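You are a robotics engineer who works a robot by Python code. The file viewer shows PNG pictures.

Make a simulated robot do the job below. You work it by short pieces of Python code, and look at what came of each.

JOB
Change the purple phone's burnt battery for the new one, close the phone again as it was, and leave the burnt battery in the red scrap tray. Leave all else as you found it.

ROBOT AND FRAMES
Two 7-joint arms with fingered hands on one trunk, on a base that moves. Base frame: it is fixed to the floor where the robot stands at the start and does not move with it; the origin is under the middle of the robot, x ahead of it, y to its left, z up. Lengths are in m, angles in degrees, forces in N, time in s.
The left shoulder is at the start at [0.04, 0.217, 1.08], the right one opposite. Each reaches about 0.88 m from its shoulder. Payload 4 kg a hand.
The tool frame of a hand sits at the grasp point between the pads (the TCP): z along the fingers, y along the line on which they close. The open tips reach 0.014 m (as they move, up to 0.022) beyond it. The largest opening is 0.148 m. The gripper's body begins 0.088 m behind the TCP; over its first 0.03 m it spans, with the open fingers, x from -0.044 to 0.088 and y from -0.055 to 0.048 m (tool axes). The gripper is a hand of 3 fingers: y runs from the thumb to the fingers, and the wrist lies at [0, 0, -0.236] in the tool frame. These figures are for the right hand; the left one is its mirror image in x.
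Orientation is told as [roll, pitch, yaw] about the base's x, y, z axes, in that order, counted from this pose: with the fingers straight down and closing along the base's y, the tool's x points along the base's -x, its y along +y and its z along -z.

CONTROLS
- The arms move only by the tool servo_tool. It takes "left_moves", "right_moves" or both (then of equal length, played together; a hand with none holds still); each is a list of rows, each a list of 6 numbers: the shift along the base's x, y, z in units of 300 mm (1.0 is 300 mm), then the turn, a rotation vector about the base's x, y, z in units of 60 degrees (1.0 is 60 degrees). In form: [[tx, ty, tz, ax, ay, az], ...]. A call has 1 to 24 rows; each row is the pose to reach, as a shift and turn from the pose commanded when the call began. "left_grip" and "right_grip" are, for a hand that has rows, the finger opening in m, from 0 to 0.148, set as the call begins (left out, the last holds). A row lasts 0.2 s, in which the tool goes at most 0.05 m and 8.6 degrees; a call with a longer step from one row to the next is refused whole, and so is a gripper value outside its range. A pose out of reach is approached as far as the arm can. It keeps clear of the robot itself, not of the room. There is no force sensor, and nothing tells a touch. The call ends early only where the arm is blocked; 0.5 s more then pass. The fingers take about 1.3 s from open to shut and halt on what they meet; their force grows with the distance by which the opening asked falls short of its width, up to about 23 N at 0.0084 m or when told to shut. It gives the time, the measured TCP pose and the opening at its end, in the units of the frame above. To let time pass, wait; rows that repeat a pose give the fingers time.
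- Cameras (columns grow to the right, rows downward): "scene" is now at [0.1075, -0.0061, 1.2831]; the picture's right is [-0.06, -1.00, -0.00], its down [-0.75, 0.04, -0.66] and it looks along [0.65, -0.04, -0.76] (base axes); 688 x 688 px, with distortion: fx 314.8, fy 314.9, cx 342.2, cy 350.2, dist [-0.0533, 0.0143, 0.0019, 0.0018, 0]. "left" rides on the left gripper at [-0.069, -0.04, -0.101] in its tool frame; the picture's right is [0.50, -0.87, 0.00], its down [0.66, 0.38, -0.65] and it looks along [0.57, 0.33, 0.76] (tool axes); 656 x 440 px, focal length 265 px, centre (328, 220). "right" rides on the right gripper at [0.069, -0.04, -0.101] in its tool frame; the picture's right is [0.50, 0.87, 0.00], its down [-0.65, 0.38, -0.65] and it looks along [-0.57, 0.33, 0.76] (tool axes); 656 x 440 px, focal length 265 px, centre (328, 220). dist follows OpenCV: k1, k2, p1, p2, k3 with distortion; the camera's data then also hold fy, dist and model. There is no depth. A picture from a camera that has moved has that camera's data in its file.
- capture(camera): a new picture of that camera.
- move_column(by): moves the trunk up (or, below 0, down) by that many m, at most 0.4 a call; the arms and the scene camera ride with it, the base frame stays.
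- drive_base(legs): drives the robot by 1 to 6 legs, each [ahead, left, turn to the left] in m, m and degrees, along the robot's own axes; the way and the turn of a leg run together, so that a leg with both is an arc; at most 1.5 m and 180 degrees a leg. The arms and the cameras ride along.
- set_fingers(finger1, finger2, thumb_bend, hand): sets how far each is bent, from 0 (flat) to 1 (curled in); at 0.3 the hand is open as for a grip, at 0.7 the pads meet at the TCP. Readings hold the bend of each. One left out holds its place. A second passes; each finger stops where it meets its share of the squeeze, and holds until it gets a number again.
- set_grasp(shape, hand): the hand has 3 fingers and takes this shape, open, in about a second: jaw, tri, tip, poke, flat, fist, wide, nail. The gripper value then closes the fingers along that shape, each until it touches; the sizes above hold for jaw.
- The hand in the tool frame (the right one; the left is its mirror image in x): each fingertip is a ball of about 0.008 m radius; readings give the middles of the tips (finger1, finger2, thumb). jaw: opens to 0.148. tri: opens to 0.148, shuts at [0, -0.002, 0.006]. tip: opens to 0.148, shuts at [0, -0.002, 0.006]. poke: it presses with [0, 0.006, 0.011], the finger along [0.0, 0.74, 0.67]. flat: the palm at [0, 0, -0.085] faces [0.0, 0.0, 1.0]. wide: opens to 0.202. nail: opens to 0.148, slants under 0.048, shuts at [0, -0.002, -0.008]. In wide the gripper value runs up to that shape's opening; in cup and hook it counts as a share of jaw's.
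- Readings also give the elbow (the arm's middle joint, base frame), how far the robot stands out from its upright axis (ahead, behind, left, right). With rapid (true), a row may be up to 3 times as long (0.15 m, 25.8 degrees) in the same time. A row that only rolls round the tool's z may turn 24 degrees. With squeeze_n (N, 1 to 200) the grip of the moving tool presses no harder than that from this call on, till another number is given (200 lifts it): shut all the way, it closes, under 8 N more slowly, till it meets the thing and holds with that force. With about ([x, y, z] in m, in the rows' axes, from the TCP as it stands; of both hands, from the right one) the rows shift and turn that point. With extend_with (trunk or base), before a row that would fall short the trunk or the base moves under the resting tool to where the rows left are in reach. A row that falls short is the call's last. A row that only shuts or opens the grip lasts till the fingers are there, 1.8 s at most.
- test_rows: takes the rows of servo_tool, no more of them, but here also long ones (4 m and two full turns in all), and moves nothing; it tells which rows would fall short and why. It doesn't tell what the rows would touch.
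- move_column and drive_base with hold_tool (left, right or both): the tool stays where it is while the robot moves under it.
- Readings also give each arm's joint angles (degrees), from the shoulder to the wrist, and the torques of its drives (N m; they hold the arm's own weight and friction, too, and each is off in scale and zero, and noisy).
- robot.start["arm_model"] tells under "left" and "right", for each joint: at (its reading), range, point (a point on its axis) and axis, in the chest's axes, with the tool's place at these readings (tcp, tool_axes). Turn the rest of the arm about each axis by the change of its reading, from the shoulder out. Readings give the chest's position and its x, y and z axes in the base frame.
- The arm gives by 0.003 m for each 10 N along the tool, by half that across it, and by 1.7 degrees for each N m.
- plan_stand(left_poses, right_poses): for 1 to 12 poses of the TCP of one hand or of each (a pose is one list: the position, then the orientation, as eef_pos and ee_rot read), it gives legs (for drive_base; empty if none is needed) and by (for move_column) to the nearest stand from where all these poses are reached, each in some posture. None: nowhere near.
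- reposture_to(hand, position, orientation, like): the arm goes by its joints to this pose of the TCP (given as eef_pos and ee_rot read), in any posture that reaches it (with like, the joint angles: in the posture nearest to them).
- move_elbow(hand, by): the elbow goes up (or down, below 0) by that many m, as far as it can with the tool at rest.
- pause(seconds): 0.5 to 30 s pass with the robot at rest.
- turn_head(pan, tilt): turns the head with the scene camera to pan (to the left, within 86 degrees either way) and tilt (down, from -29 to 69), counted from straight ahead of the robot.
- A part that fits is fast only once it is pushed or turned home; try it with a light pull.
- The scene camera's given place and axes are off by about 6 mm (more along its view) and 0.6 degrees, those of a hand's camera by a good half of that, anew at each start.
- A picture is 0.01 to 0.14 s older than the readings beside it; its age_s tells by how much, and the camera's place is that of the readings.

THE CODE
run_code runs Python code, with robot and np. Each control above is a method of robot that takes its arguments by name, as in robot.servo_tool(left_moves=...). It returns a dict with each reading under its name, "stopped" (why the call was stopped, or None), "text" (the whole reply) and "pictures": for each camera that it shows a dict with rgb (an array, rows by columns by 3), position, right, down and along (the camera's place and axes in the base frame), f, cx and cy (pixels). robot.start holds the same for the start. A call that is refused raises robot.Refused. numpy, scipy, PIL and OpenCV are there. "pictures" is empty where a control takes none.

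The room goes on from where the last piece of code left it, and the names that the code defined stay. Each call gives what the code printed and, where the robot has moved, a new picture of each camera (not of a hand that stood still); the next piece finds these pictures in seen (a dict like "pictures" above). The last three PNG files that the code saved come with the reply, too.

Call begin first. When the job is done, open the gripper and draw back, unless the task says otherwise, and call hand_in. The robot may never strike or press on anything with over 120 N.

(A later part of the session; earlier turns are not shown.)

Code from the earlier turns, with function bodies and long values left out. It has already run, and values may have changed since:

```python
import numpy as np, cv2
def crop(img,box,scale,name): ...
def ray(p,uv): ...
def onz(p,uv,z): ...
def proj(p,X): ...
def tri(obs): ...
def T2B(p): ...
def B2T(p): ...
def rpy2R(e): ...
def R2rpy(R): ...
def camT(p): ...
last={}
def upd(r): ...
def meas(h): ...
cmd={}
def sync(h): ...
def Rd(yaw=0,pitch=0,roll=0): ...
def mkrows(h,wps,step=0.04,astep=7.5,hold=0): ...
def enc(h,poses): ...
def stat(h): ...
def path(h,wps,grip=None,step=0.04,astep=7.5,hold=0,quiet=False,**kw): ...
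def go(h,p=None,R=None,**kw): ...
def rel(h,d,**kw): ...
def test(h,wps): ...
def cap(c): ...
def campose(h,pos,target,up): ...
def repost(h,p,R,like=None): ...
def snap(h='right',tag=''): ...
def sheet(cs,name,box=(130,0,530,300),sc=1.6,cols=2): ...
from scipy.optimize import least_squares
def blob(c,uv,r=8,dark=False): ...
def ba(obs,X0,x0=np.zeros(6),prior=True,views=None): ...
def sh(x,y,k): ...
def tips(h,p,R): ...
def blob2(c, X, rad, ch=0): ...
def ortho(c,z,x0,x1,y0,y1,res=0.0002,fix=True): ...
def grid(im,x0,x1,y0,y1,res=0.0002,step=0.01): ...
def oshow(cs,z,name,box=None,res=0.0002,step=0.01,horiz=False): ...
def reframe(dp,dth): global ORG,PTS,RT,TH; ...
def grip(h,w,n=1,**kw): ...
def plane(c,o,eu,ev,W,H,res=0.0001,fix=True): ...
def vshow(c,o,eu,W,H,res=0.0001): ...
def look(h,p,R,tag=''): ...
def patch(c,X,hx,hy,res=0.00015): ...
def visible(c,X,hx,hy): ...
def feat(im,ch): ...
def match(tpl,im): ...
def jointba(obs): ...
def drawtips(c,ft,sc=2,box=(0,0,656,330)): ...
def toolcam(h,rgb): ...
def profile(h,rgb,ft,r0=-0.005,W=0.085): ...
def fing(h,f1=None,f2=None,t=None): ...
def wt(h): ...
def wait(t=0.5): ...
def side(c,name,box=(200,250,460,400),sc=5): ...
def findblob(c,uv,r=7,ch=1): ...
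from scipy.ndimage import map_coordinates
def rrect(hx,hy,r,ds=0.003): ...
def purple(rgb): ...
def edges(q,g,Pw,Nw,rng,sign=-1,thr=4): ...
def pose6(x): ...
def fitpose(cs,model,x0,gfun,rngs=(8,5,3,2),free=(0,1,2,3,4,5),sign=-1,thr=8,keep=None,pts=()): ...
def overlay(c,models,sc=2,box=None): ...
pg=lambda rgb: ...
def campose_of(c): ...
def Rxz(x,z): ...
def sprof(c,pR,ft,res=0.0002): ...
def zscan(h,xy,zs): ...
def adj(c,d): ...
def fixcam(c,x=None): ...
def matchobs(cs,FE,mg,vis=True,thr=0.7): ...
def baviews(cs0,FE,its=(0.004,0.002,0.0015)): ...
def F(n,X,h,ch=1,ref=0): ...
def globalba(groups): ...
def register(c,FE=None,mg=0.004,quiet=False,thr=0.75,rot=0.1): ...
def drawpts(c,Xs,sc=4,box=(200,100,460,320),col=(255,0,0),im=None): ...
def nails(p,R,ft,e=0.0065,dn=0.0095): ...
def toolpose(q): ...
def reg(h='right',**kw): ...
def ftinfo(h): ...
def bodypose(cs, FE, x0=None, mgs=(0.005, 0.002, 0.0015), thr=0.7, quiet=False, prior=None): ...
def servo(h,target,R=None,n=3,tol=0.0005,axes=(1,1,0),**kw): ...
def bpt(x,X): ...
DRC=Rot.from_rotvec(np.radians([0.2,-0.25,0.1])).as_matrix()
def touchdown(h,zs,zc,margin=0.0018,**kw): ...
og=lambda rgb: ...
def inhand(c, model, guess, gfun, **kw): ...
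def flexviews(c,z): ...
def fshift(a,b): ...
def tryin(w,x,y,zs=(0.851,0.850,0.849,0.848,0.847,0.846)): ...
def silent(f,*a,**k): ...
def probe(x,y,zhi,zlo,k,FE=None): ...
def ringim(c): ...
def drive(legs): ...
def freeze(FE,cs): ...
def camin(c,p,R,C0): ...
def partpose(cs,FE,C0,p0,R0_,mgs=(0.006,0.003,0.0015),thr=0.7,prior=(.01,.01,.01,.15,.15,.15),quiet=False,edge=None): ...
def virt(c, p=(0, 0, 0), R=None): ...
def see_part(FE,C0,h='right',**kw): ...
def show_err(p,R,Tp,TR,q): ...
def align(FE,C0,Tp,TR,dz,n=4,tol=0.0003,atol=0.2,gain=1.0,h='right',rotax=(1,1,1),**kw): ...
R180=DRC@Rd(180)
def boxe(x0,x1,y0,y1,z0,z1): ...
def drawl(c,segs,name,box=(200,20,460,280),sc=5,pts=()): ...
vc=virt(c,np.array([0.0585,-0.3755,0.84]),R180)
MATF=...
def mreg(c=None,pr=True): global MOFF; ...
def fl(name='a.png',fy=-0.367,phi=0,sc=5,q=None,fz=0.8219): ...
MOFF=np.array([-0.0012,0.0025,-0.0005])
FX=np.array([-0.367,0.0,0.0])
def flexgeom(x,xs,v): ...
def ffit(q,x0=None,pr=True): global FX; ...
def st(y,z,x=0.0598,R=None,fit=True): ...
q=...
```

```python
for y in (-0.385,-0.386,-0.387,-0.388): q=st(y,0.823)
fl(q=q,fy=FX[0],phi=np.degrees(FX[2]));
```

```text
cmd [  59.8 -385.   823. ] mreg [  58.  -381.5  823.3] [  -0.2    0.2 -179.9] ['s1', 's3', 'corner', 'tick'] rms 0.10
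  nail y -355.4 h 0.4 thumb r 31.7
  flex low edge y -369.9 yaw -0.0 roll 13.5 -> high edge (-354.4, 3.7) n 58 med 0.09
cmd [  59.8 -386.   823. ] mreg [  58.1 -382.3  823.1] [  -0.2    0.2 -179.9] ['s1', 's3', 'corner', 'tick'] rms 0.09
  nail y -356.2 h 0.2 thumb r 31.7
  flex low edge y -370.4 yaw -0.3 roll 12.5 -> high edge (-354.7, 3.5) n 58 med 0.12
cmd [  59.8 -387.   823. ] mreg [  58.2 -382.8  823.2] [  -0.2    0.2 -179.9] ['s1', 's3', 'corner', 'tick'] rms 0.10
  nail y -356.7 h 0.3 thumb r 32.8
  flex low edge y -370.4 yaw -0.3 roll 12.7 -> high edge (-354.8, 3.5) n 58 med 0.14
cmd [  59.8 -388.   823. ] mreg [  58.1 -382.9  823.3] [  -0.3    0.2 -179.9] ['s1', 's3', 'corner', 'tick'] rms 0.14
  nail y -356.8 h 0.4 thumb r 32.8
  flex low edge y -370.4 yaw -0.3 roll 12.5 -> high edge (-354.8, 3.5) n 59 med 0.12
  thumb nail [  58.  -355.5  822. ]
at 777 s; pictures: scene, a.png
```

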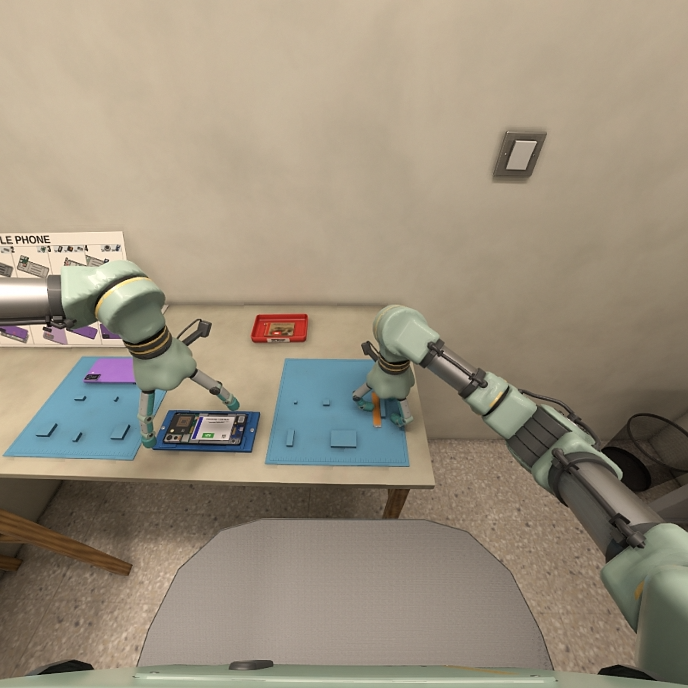

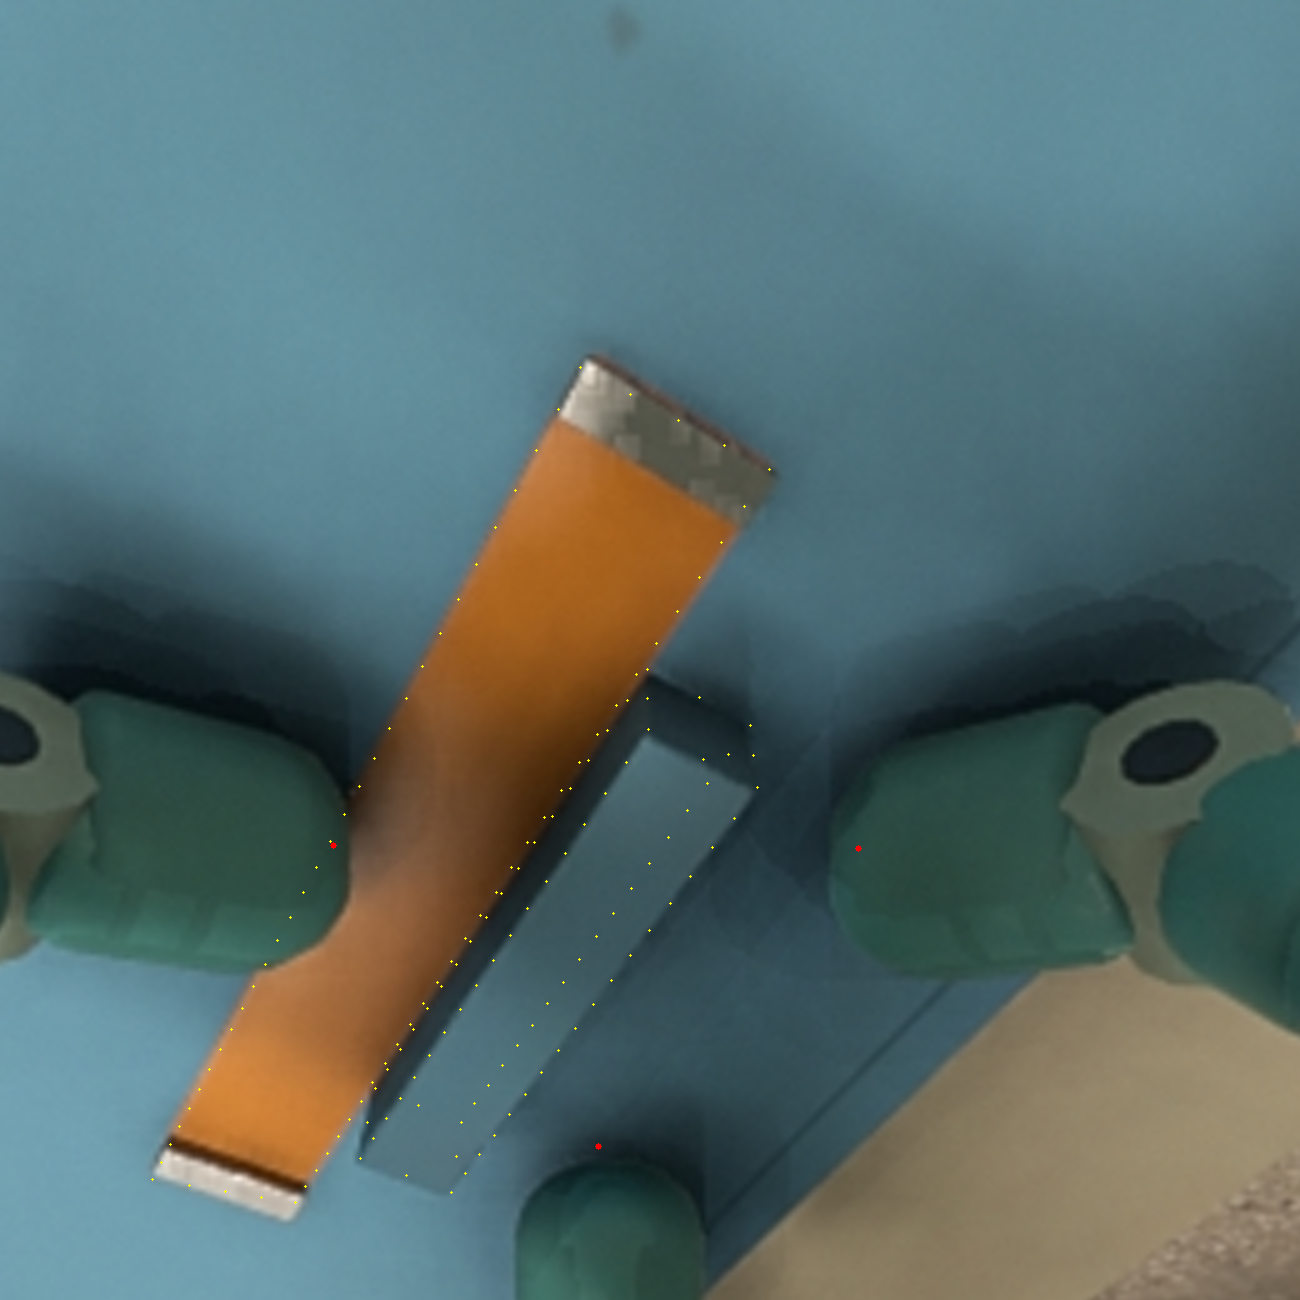

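```python
qa=q
for y,z in ((-0.3868,0.8245),(-0.3865,0.826),(-0.3866,0.8275)): q=st(y,z)
fl(q=q,fy=-0.3707,phi=0);
```

```text
cmd [  59.8 -386.8  824.5] mreg [  57.9 -382.8  824.9] [  -0.3    0.2 -179.9] ['s1', 's3', 'corner', 'tick'] rms 0.12
  nail y -356.7 h 2.0 thumb r 32.5
  flex low edge y -370.4 yaw -0.3 roll 12.3 -> high edge (-354.8, 3.4) n 58 med 0.12
cmd [  59.8 -386.5  826. ] mreg [  57.9 -382.9  825.5] [  -0.3    0.2 -179.9] ['s1', 's3', 'corner', 'tick'] rms 0.14
  nail y -356.8 h 2.7 thumb r 32.5
  flex low edge y -370.5 yaw -0.3 roll 12.4 -> high edge (-354.8, 3.4) n 58 med 0.13
cmd [  59.8 -386.6  827.5] mreg [  57.8 -383.1  827. ] [  -0.3    0.2 -179.8] ['s1', 's3', 'corner', 'tick'] rms 0.11
  nail y -356.9 h 4.2 thumb r 32.5
  flex low edge y -370.3 yaw -0.3 roll 13.8 -> high edge (-354.8, 3.8) n 58 med 0.14
  thumb nail [  57.4 -355.9  824.7]
at 779 s; pictures: scene, right, a.png
```

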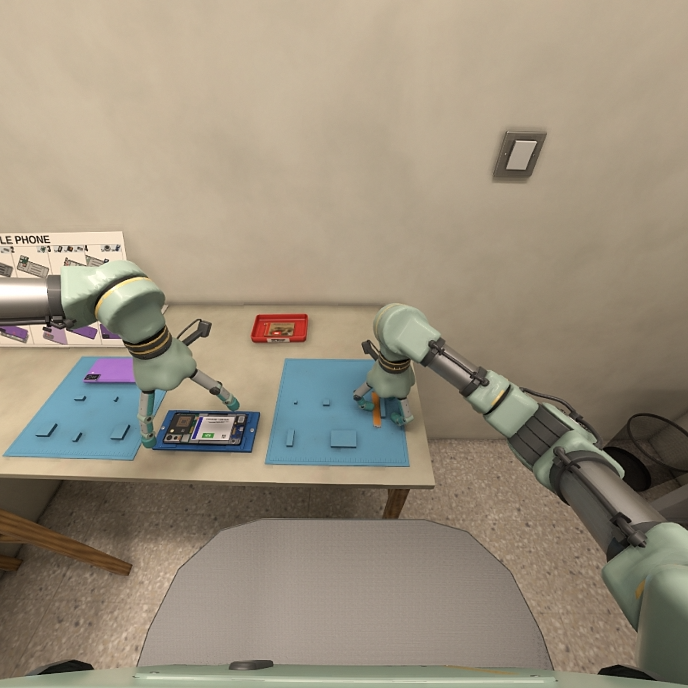

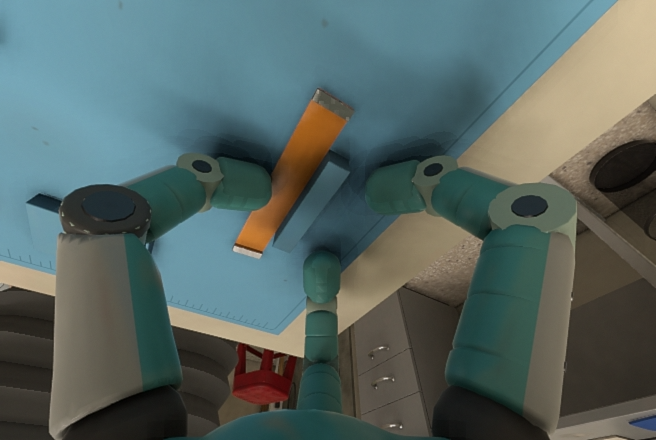

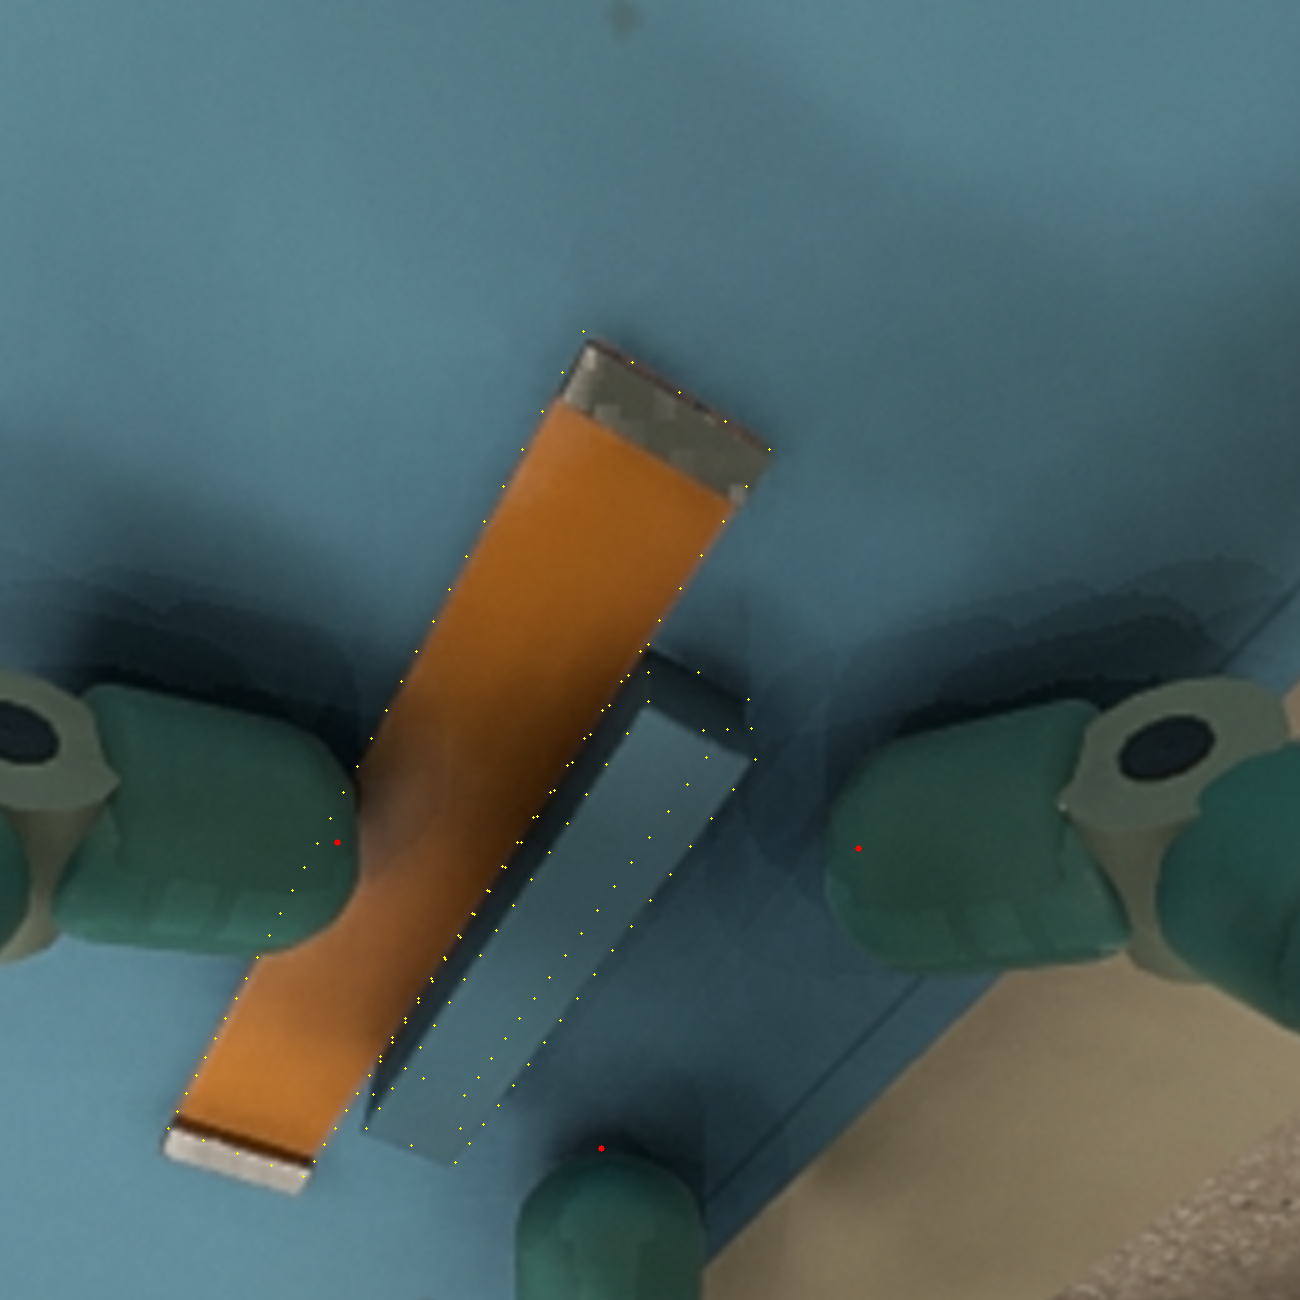

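```python
ftinfo('right')
ims=[]
for y,z in ((-0.3866,0.829),(-0.3868,0.8305)):
    q=st(y,z); ftinfo('right')
fl(q=q,fy=-0.3707,phi=0);
```

```text
r [32.6 31.8 32.5] zt [-8.3 -7.8 -6.8] w 0.049 [0.61, 0.61, 0.5]
cmd [  59.8 -386.6  829. ] mreg [  59.4 -384.6  828.7] [  -0.2    0.2 -179.9] ['s1', 's3', 'corner', 'tick'] rms 0.02
  nail y -358.5 h 5.8 thumb r 32.0
  flex low edge y -369.9 yaw -0.3 roll 15.1 -> high edge (-354.5, 4.2) n 56 med 0.09
 r [32.6 31.8 32. ] zt [-8.3 -7.8 -7.4] w 0.0486 [0.61, 0.61, 0.5]
cmd [  59.8 -386.8  830.5] mreg [  59.6 -385.4  829.3] [  -0.2    0.3 -179.9] ['s1', 's3', 'corner', 'tick'] rms 0.01
  nail y -359.3 h 6.4 thumb r 31.6
  flex low edge y -369.9 yaw -0.3 roll 15.6 -> high edge (-354.5, 4.3) n 55 med 0.09
 r [32.6 31.8 31.6] zt [-8.3 -7.8 -7.8] w 0.0486 [0.61, 0.61, 0.49]
  thumb nail [  60.2 -359.2  827.9]
at 780 s; pictures: scene, a.png
```

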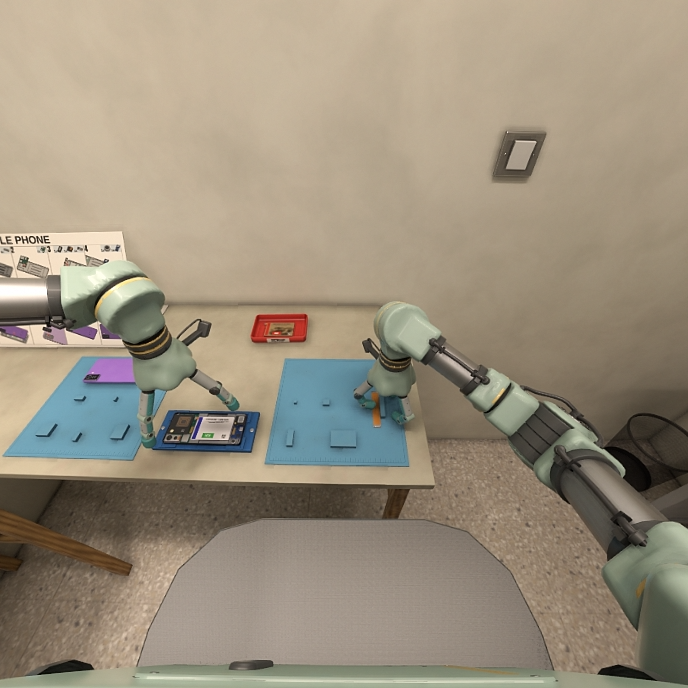

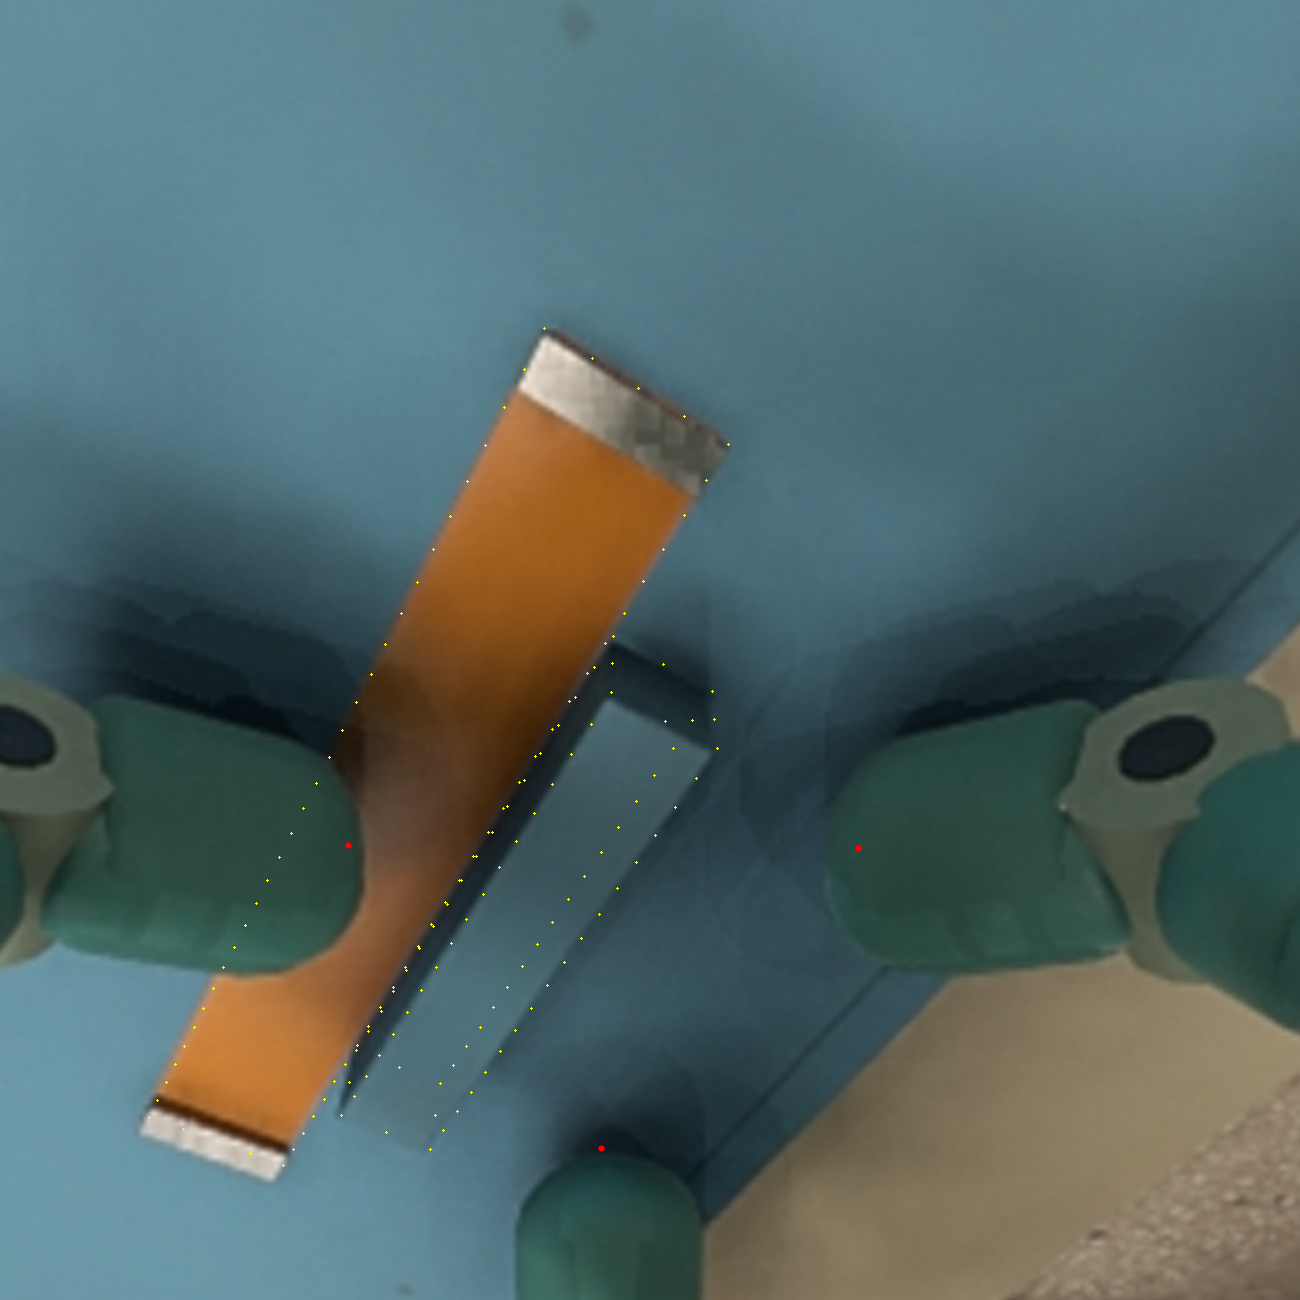

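```python
go('right',(0.0598,-0.384,0.85),R180,step=0.006,quiet=True)
R142=DRC@Rd(142)
go('right',(0.13,-0.385,0.885),R142,quiet=True,hold=2); cfar=snap('right','far'); vfar=virt(cfar,cmd['right'][0]+MOFF,R142)
oshow([vfar],0.8217,'b.png',box=(-0.02,0.26,-0.49,-0.27),res=0.00025,step=0.02)
go('right',(0.030,-0.368,0.86),R142,quiet=True)
go('right',(0.030,-0.368,0.838),R142,quiet=True,hold=2,step=0.008)
q=mreg(); fl(q=q,fy=-0.3705,phi=0); print(np.round(nails(q['tcp'],q['R'],last['right_fingertips'],0.0054,0.0093)*1e3,1))
```

```text
cmd [  30. -368.  838.] mreg [  28.2 -365.7  838.5] [ -0.3   0.1 142.1] ['corner'] rms 0.01
  thumb nail [  44.8 -345.3  837.1]
[[  38.9 -390.7  837.4]
 [   2.1 -361.9  836.9]
 [  44.8 -345.3  837.1]]
at 785 s; pictures: scene, right, b.png, a.png
```

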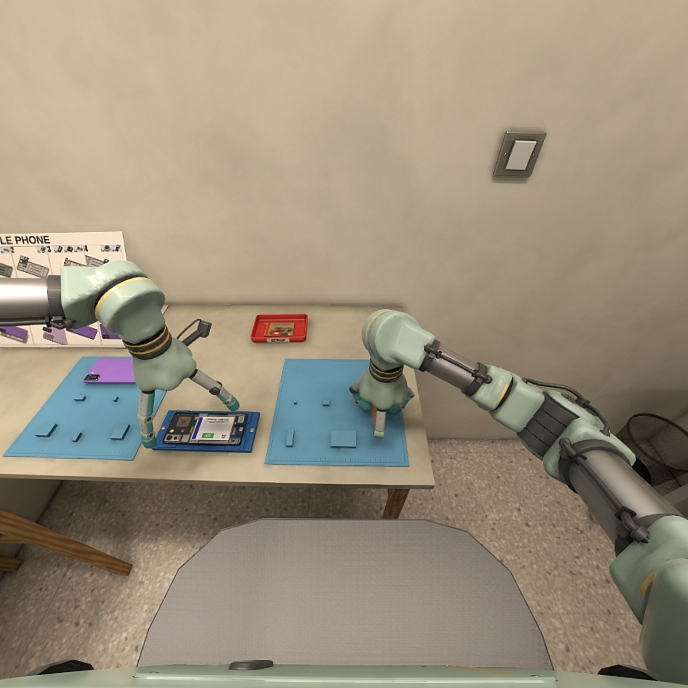

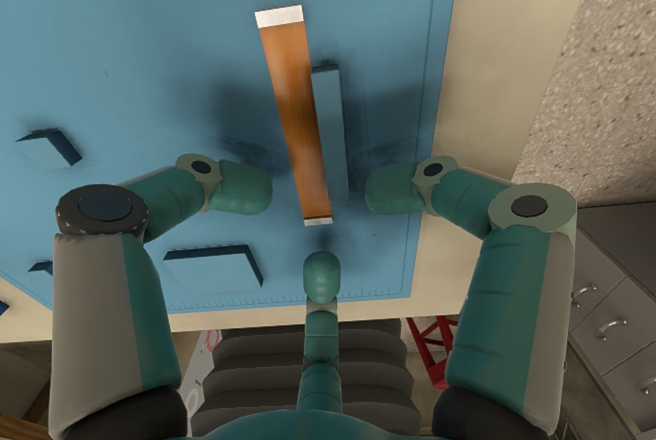

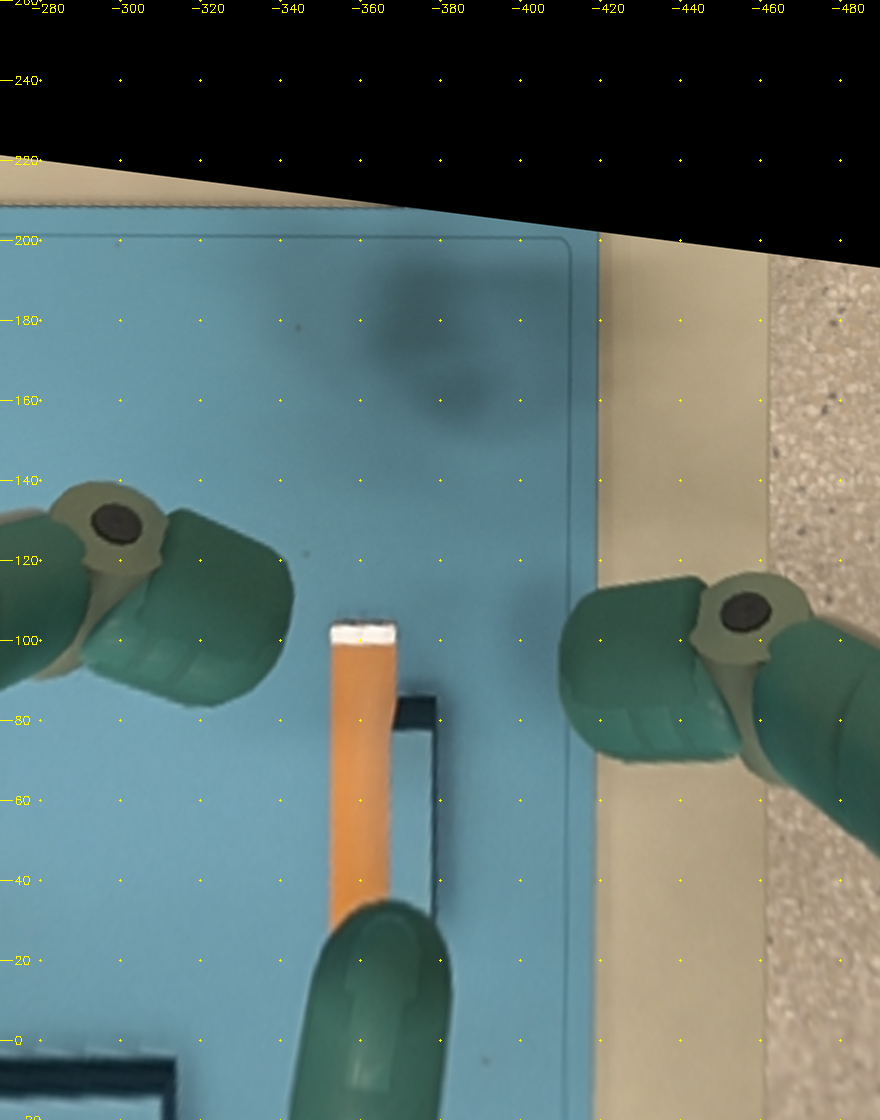

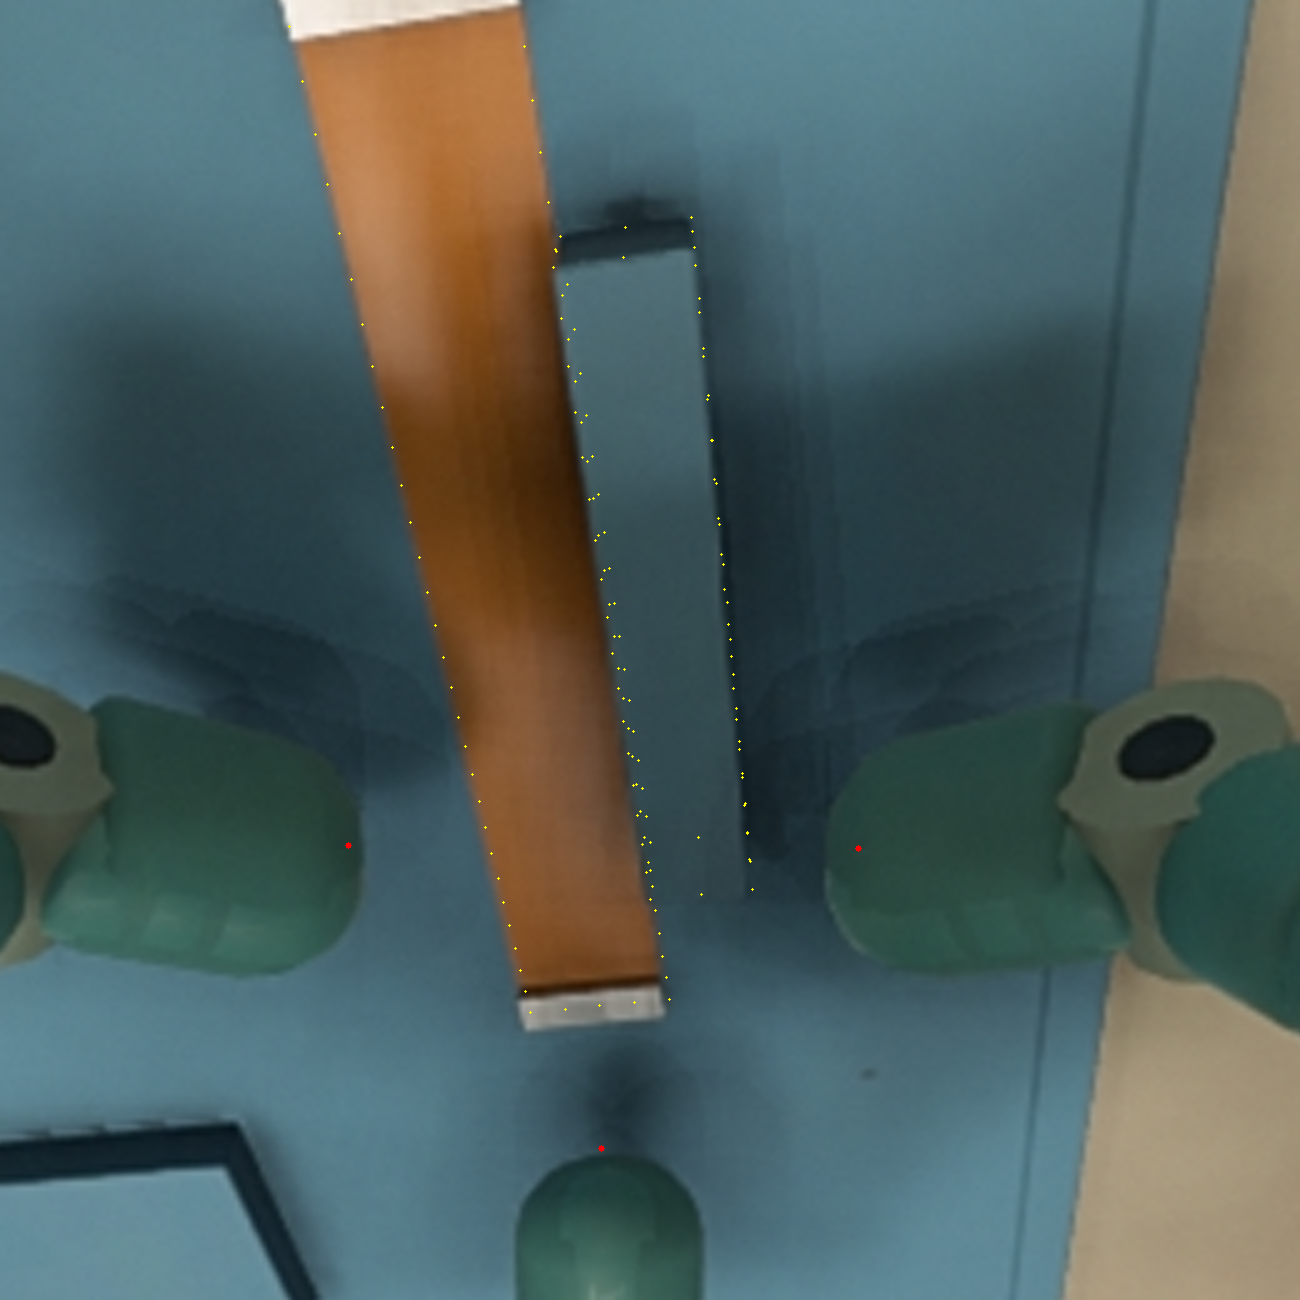

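```python
go('right',(0.030,-0.3672,0.828),R142,quiet=True,step=0.004)
go('right',(0.030,-0.3672,0.8242),R142,quiet=True,hold=1,step=0.002); q=mreg()
go('right',(0.045,-0.3672,0.8242),R142,quiet=True,hold=1,step=0.003); q1=mreg()
go('right',(0.065,-0.3672,0.8242),R142,quiet=True,hold=1,step=0.004); q2=mreg(); ftinfo('right')
oshow([q,q1,q2],0.8222,'a.png',box=(-0.01,0.17,-0.40,-0.33),res=0.0002,horiz=True)
```

```text
cmd [  30.  -367.2  824.2] mreg [  28.5 -366.3  824.7] [ -0.3   0.1 142.1] ['corner'] rms 0.01
cmd [  45.  -367.2  824.2] mreg [  43.  -365.9  824.8] [ -0.3   0.1 142.2] ['s4', 'corner'] rms 0.04
cmd [  65.  -367.2  824.2] mreg [  63.5 -365.3  824.7] [ -0.3   0.1 142.2] ['s4', 'corner'] rms 0.05
 r [32.6 31.8 31.6] zt [-8.3 -7.8 -7.8] w 0.0484 [0.61, 0.61, 0.49]
at 790 s; pictures: scene, right, a.png
```

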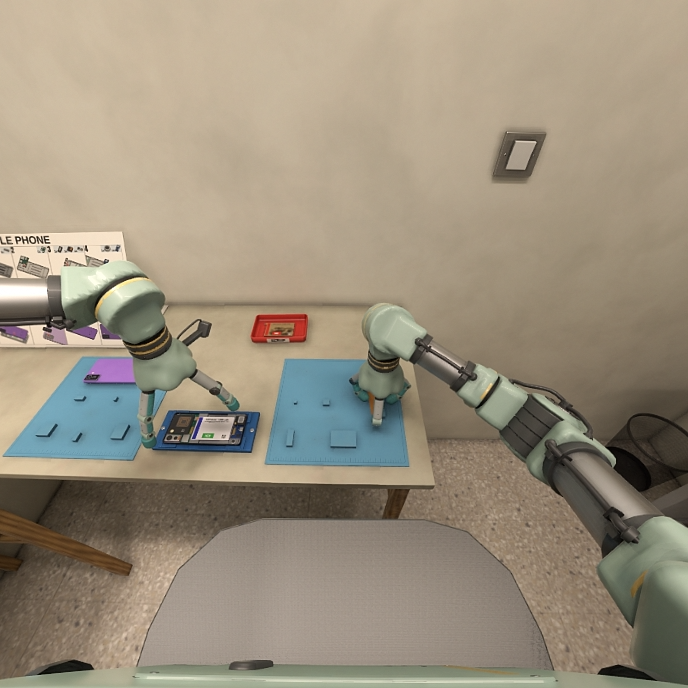

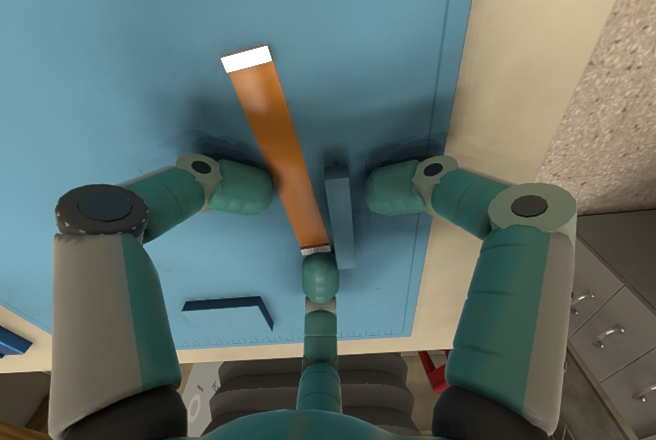

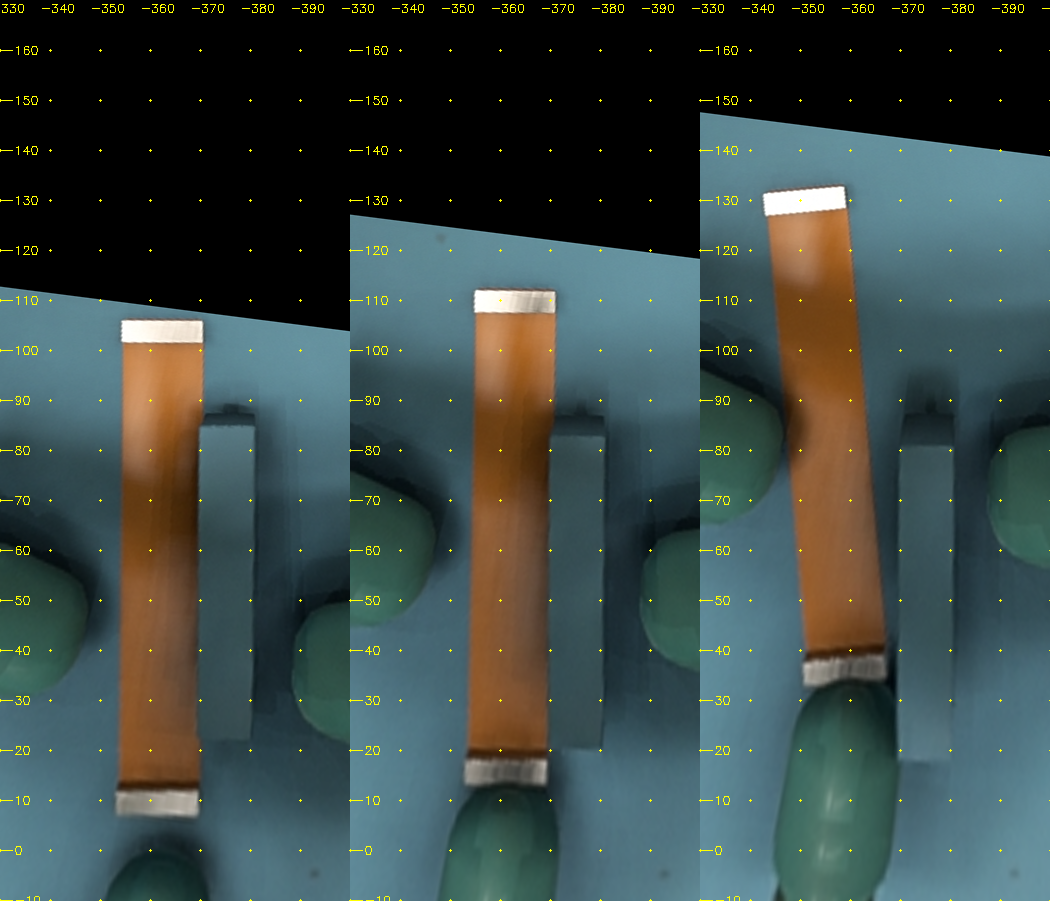

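```python
def flexpca(q,z=0.8222,box=(-0.02,0.215,-0.45,-0.30),pr=True):
    res=0.0002; im=ortho(q,z,*box,res); m=(og(im)>25).astype(np.uint8)
    n,lab,stt,_=cv2.connectedComponentsWithStats(m); k=1+np.argmax(stt[1:,4]); vv,uu=np.nonzero(lab==k)
    P=np.stack([box[1]-vv*res,box[3]-uu*res],1); (cx,cy),(a,b),ang=cv2.minAreaRect((P*1e3).astype(np.float32))
    if a<b: a,b,ang=b,a,ang+90
    ang=(ang+90)%180-90; d=np.array([np.cos(np.radians(ang)),np.sin(np.radians(ang))]); C=np.array([cx,cy])
    if pr: print('  flex centre',np.round(C,1),'len %.1f wid %.1f yaw %.1f'%(a,b,ang),'ends',np.round(C-d*a/2,1),np.round(C+d*a/2,1))
    return C*1e-3,ang,a*1e-3
flexpca(q2)
go('right',(0.062,-0.3672,0.8242),R142,quiet=True,step=0.003)
go('right',(0.062,-0.3615,0.8242),R142,quiet=True,step=0.003)
qs=[]
for x in (0.072,0.080):
    go('right',(x,-0.3615,0.8242),R142,quiet=True,hold=1,step=0.004); q=mreg(); flexpca(q); qs.append(q)
oshow(qs,0.8222,'a.png',box=(0.02,0.2,-0.40,-0.33),res=0.0002,horiz=True)
```

```text
flex centre [  83.4 -355.4] len 88.8 wid 15.8 yaw 5.1 ends [  39.2 -359.4] [ 127.6 -351.5]
cmd [  72.  -361.5  824.2] mreg [  69.5 -360.9  823.6] [  0.    0.2 142. ] ['s3', 'corner'] rms 0.06
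  flex centre [  90.1 -356. ] len 87.8 wid 15.5 yaw 4.6 ends [  46.4 -359.5] [ 133.9 -352.5]
cmd [  80.  -361.5  824.2] mreg [  77.8 -360.3  823.9] [  0.1   0.3 142.1] ['s3', 's4', 'corner'] rms 0.10
  flex centre [  98.5 -355.4] len 87.8 wid 15.5 yaw 3.7 ends [  54.7 -358.2] [ 142.4 -352.6]
at 793 s; pictures: scene, right, a.png
```

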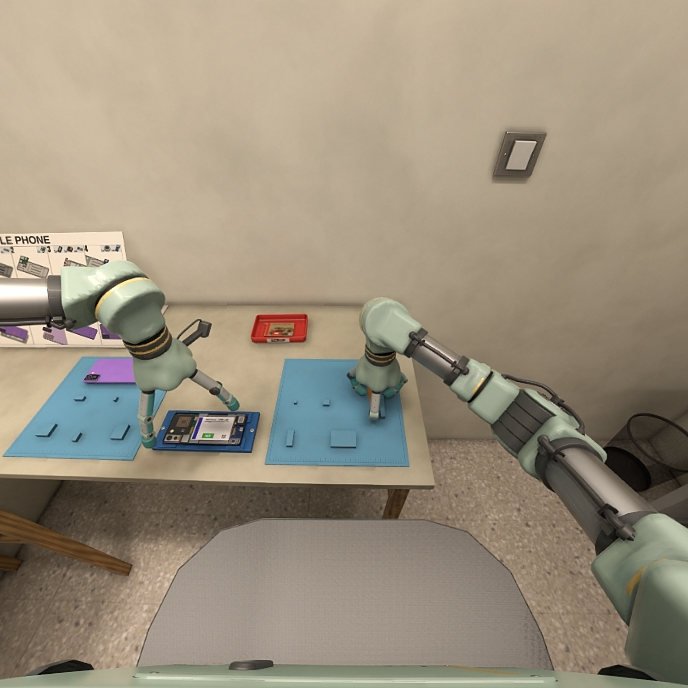

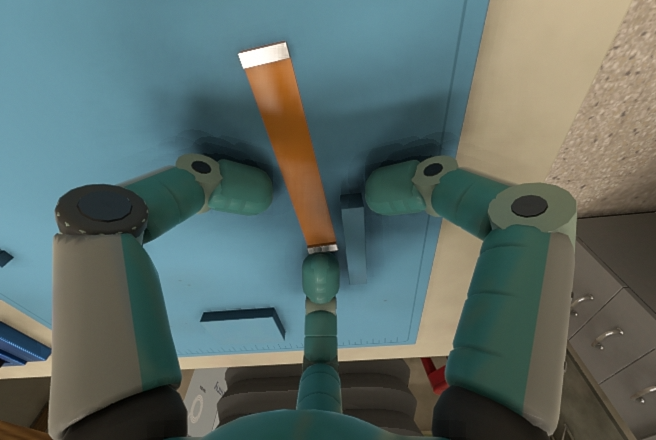

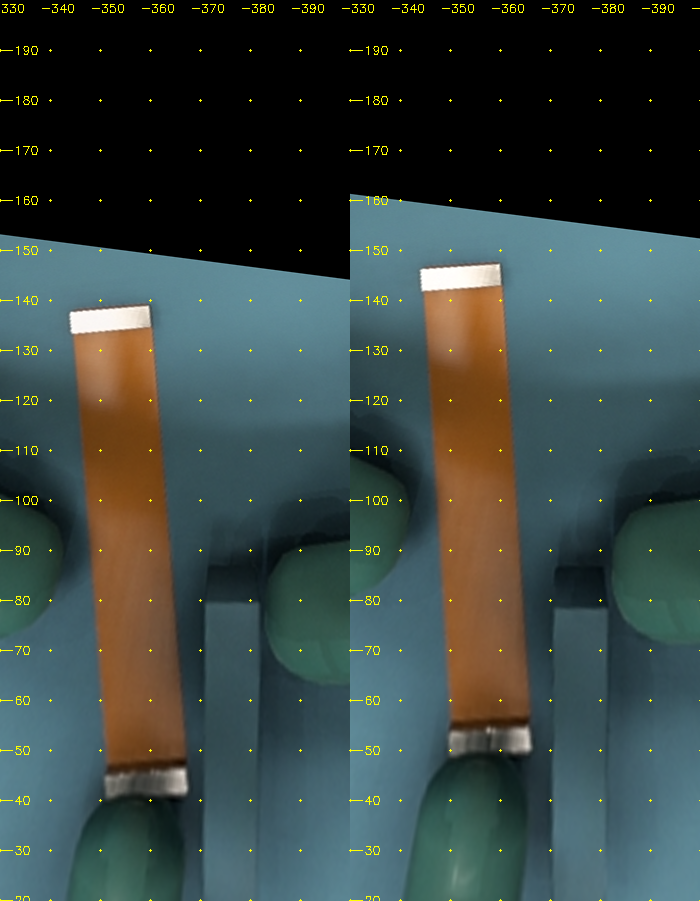

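```python
qs=[]; y=-0.3615
for x in (0.092,0.104,0.116,0.124,0.1315):
    go('right',(x,y,0.8242),R142,quiet=True,hold=1,step=0.004); q=mreg(); C,ang,L=flexpca(q); qs.append(q)
    if abs(ang)>9: break
oshow(qs[-1:],0.8222,'a.png',box=(0.04,0.22,-0.44,-0.31),res=0.0002,horiz=True)
```

```text
cmd [  92.  -361.5  824.2] mreg [  89.3 -359.5  823.4] [ -0.    0.1 142. ] ['s3', 'corner'] rms 0.06
  flex centre [ 110.3 -353.6] len 87.8 wid 15.5 yaw 4.9 ends [  66.5 -357.4] [ 154.  -349.9]
cmd [ 104.  -361.5  824.2] mreg [ 101.7 -359.7  823.4] [  0.    0.2 142. ] ['s3', 'corner'] rms 0.06
  flex centre [ 122.5 -353.9] len 87.9 wid 15.5 yaw 4.4 ends [  78.6 -357.3] [ 166.3 -350.6]
cmd [ 116.  -361.5  824.2] mreg [ 113.2 -359.7  823.2] [ -0.    0.2 142. ] ['s3', 'corner'] rms 0.07
  flex centre [ 134.1 -353.4] len 87.7 wid 15.5 yaw 3.6 ends [  90.3 -356.2] [ 177.9 -350.7]
cmd [ 124.  -361.5  824.2] mreg [ 122.3 -360.1  822.7] [ -0.    0.2 142. ] ['s3', 'corner'] rms 0.06
  flex centre [ 143.4 -350.9] len 87.7 wid 15.5 yaw 6.8 ends [  99.8 -356. ] [ 186.9 -345.7]
cmd [ 131.5 -361.5  824.2] mreg [ 128.5 -361.   822.3] [  0.    0.2 142. ] ['s3', 'corner'] rms 0.06
  flex centre [ 149.7 -351.4] len 87.6 wid 15.5 yaw 7.3 ends [ 106.3 -356.9] [ 193.2 -345.8]
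at 798 s; pictures: scene, right, a.png
```

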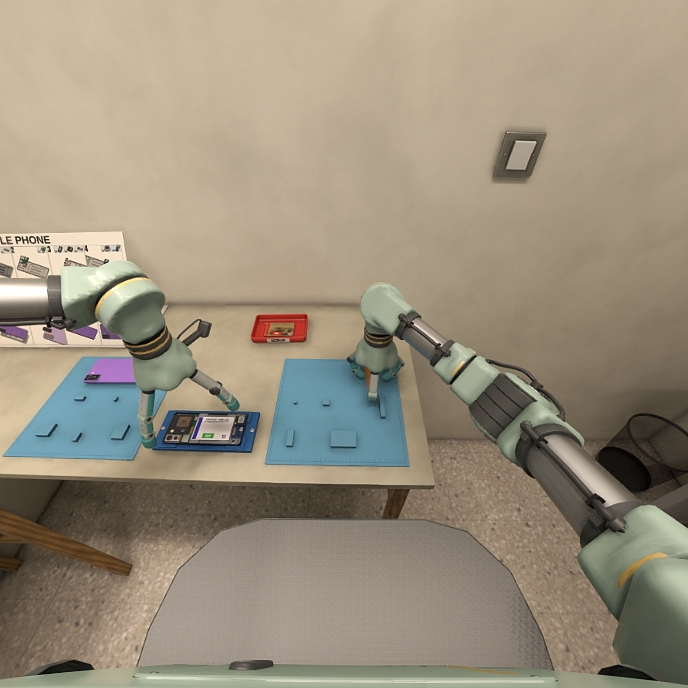

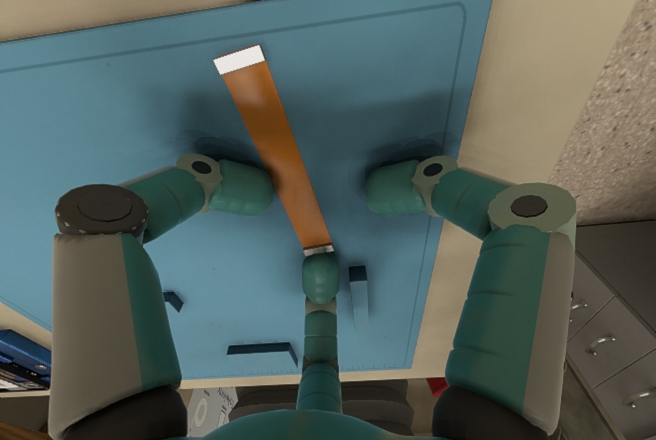

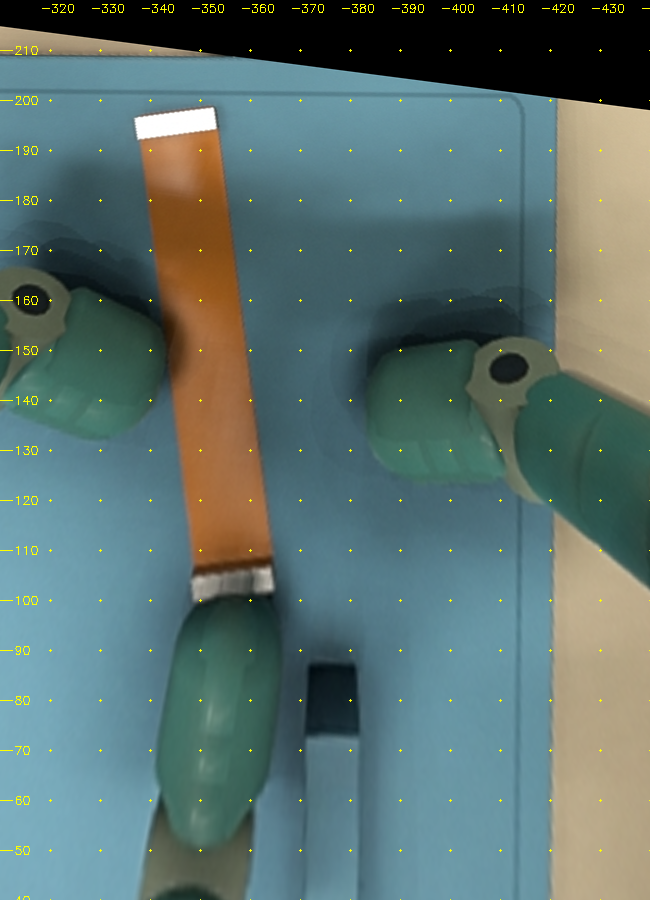

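```python
go('right',(0.128,-0.3615,0.826),R142,quiet=True,step=0.003)
go('right',(0.128,-0.3615,0.90),R142,quiet=True)
go('right',(0.12,-0.30,0.91),Rd(100),quiet=True)
drive([[0,-0.08,0]])
R0r=DRC@Rd(0)
go('right',(0.15,-0.37,0.90),Rd(50),quiet=True)
go('right',(0.15,-0.37,0.87),R0r,hold=2); print(last['right_joint angles'])
c0=snap('right','far'); v0=virt(c0,cmd['right'][0]+MOFF,R0r)
oshow([v0],0.8217,'a.png',box=(0.02,0.26,-0.48,-0.26),res=0.00022,step=0.02)
```

```text
None [-0.4575 -0.3691  0.    ] 0.14999999999999858
right t=808.4 pos [ 0.1499 -0.368   0.8709] rpy [-0.  -0.3  0.1] err mm [-0.1  2.   0.9] deg [-0.2 -0.1 -0.1] w 0.0484 stopped None
[72.4, -1.0, -69.6, 49.7, 100.5, -114.0, -5.8]
at 808 s; pictures: scene, right, left, a.png
```

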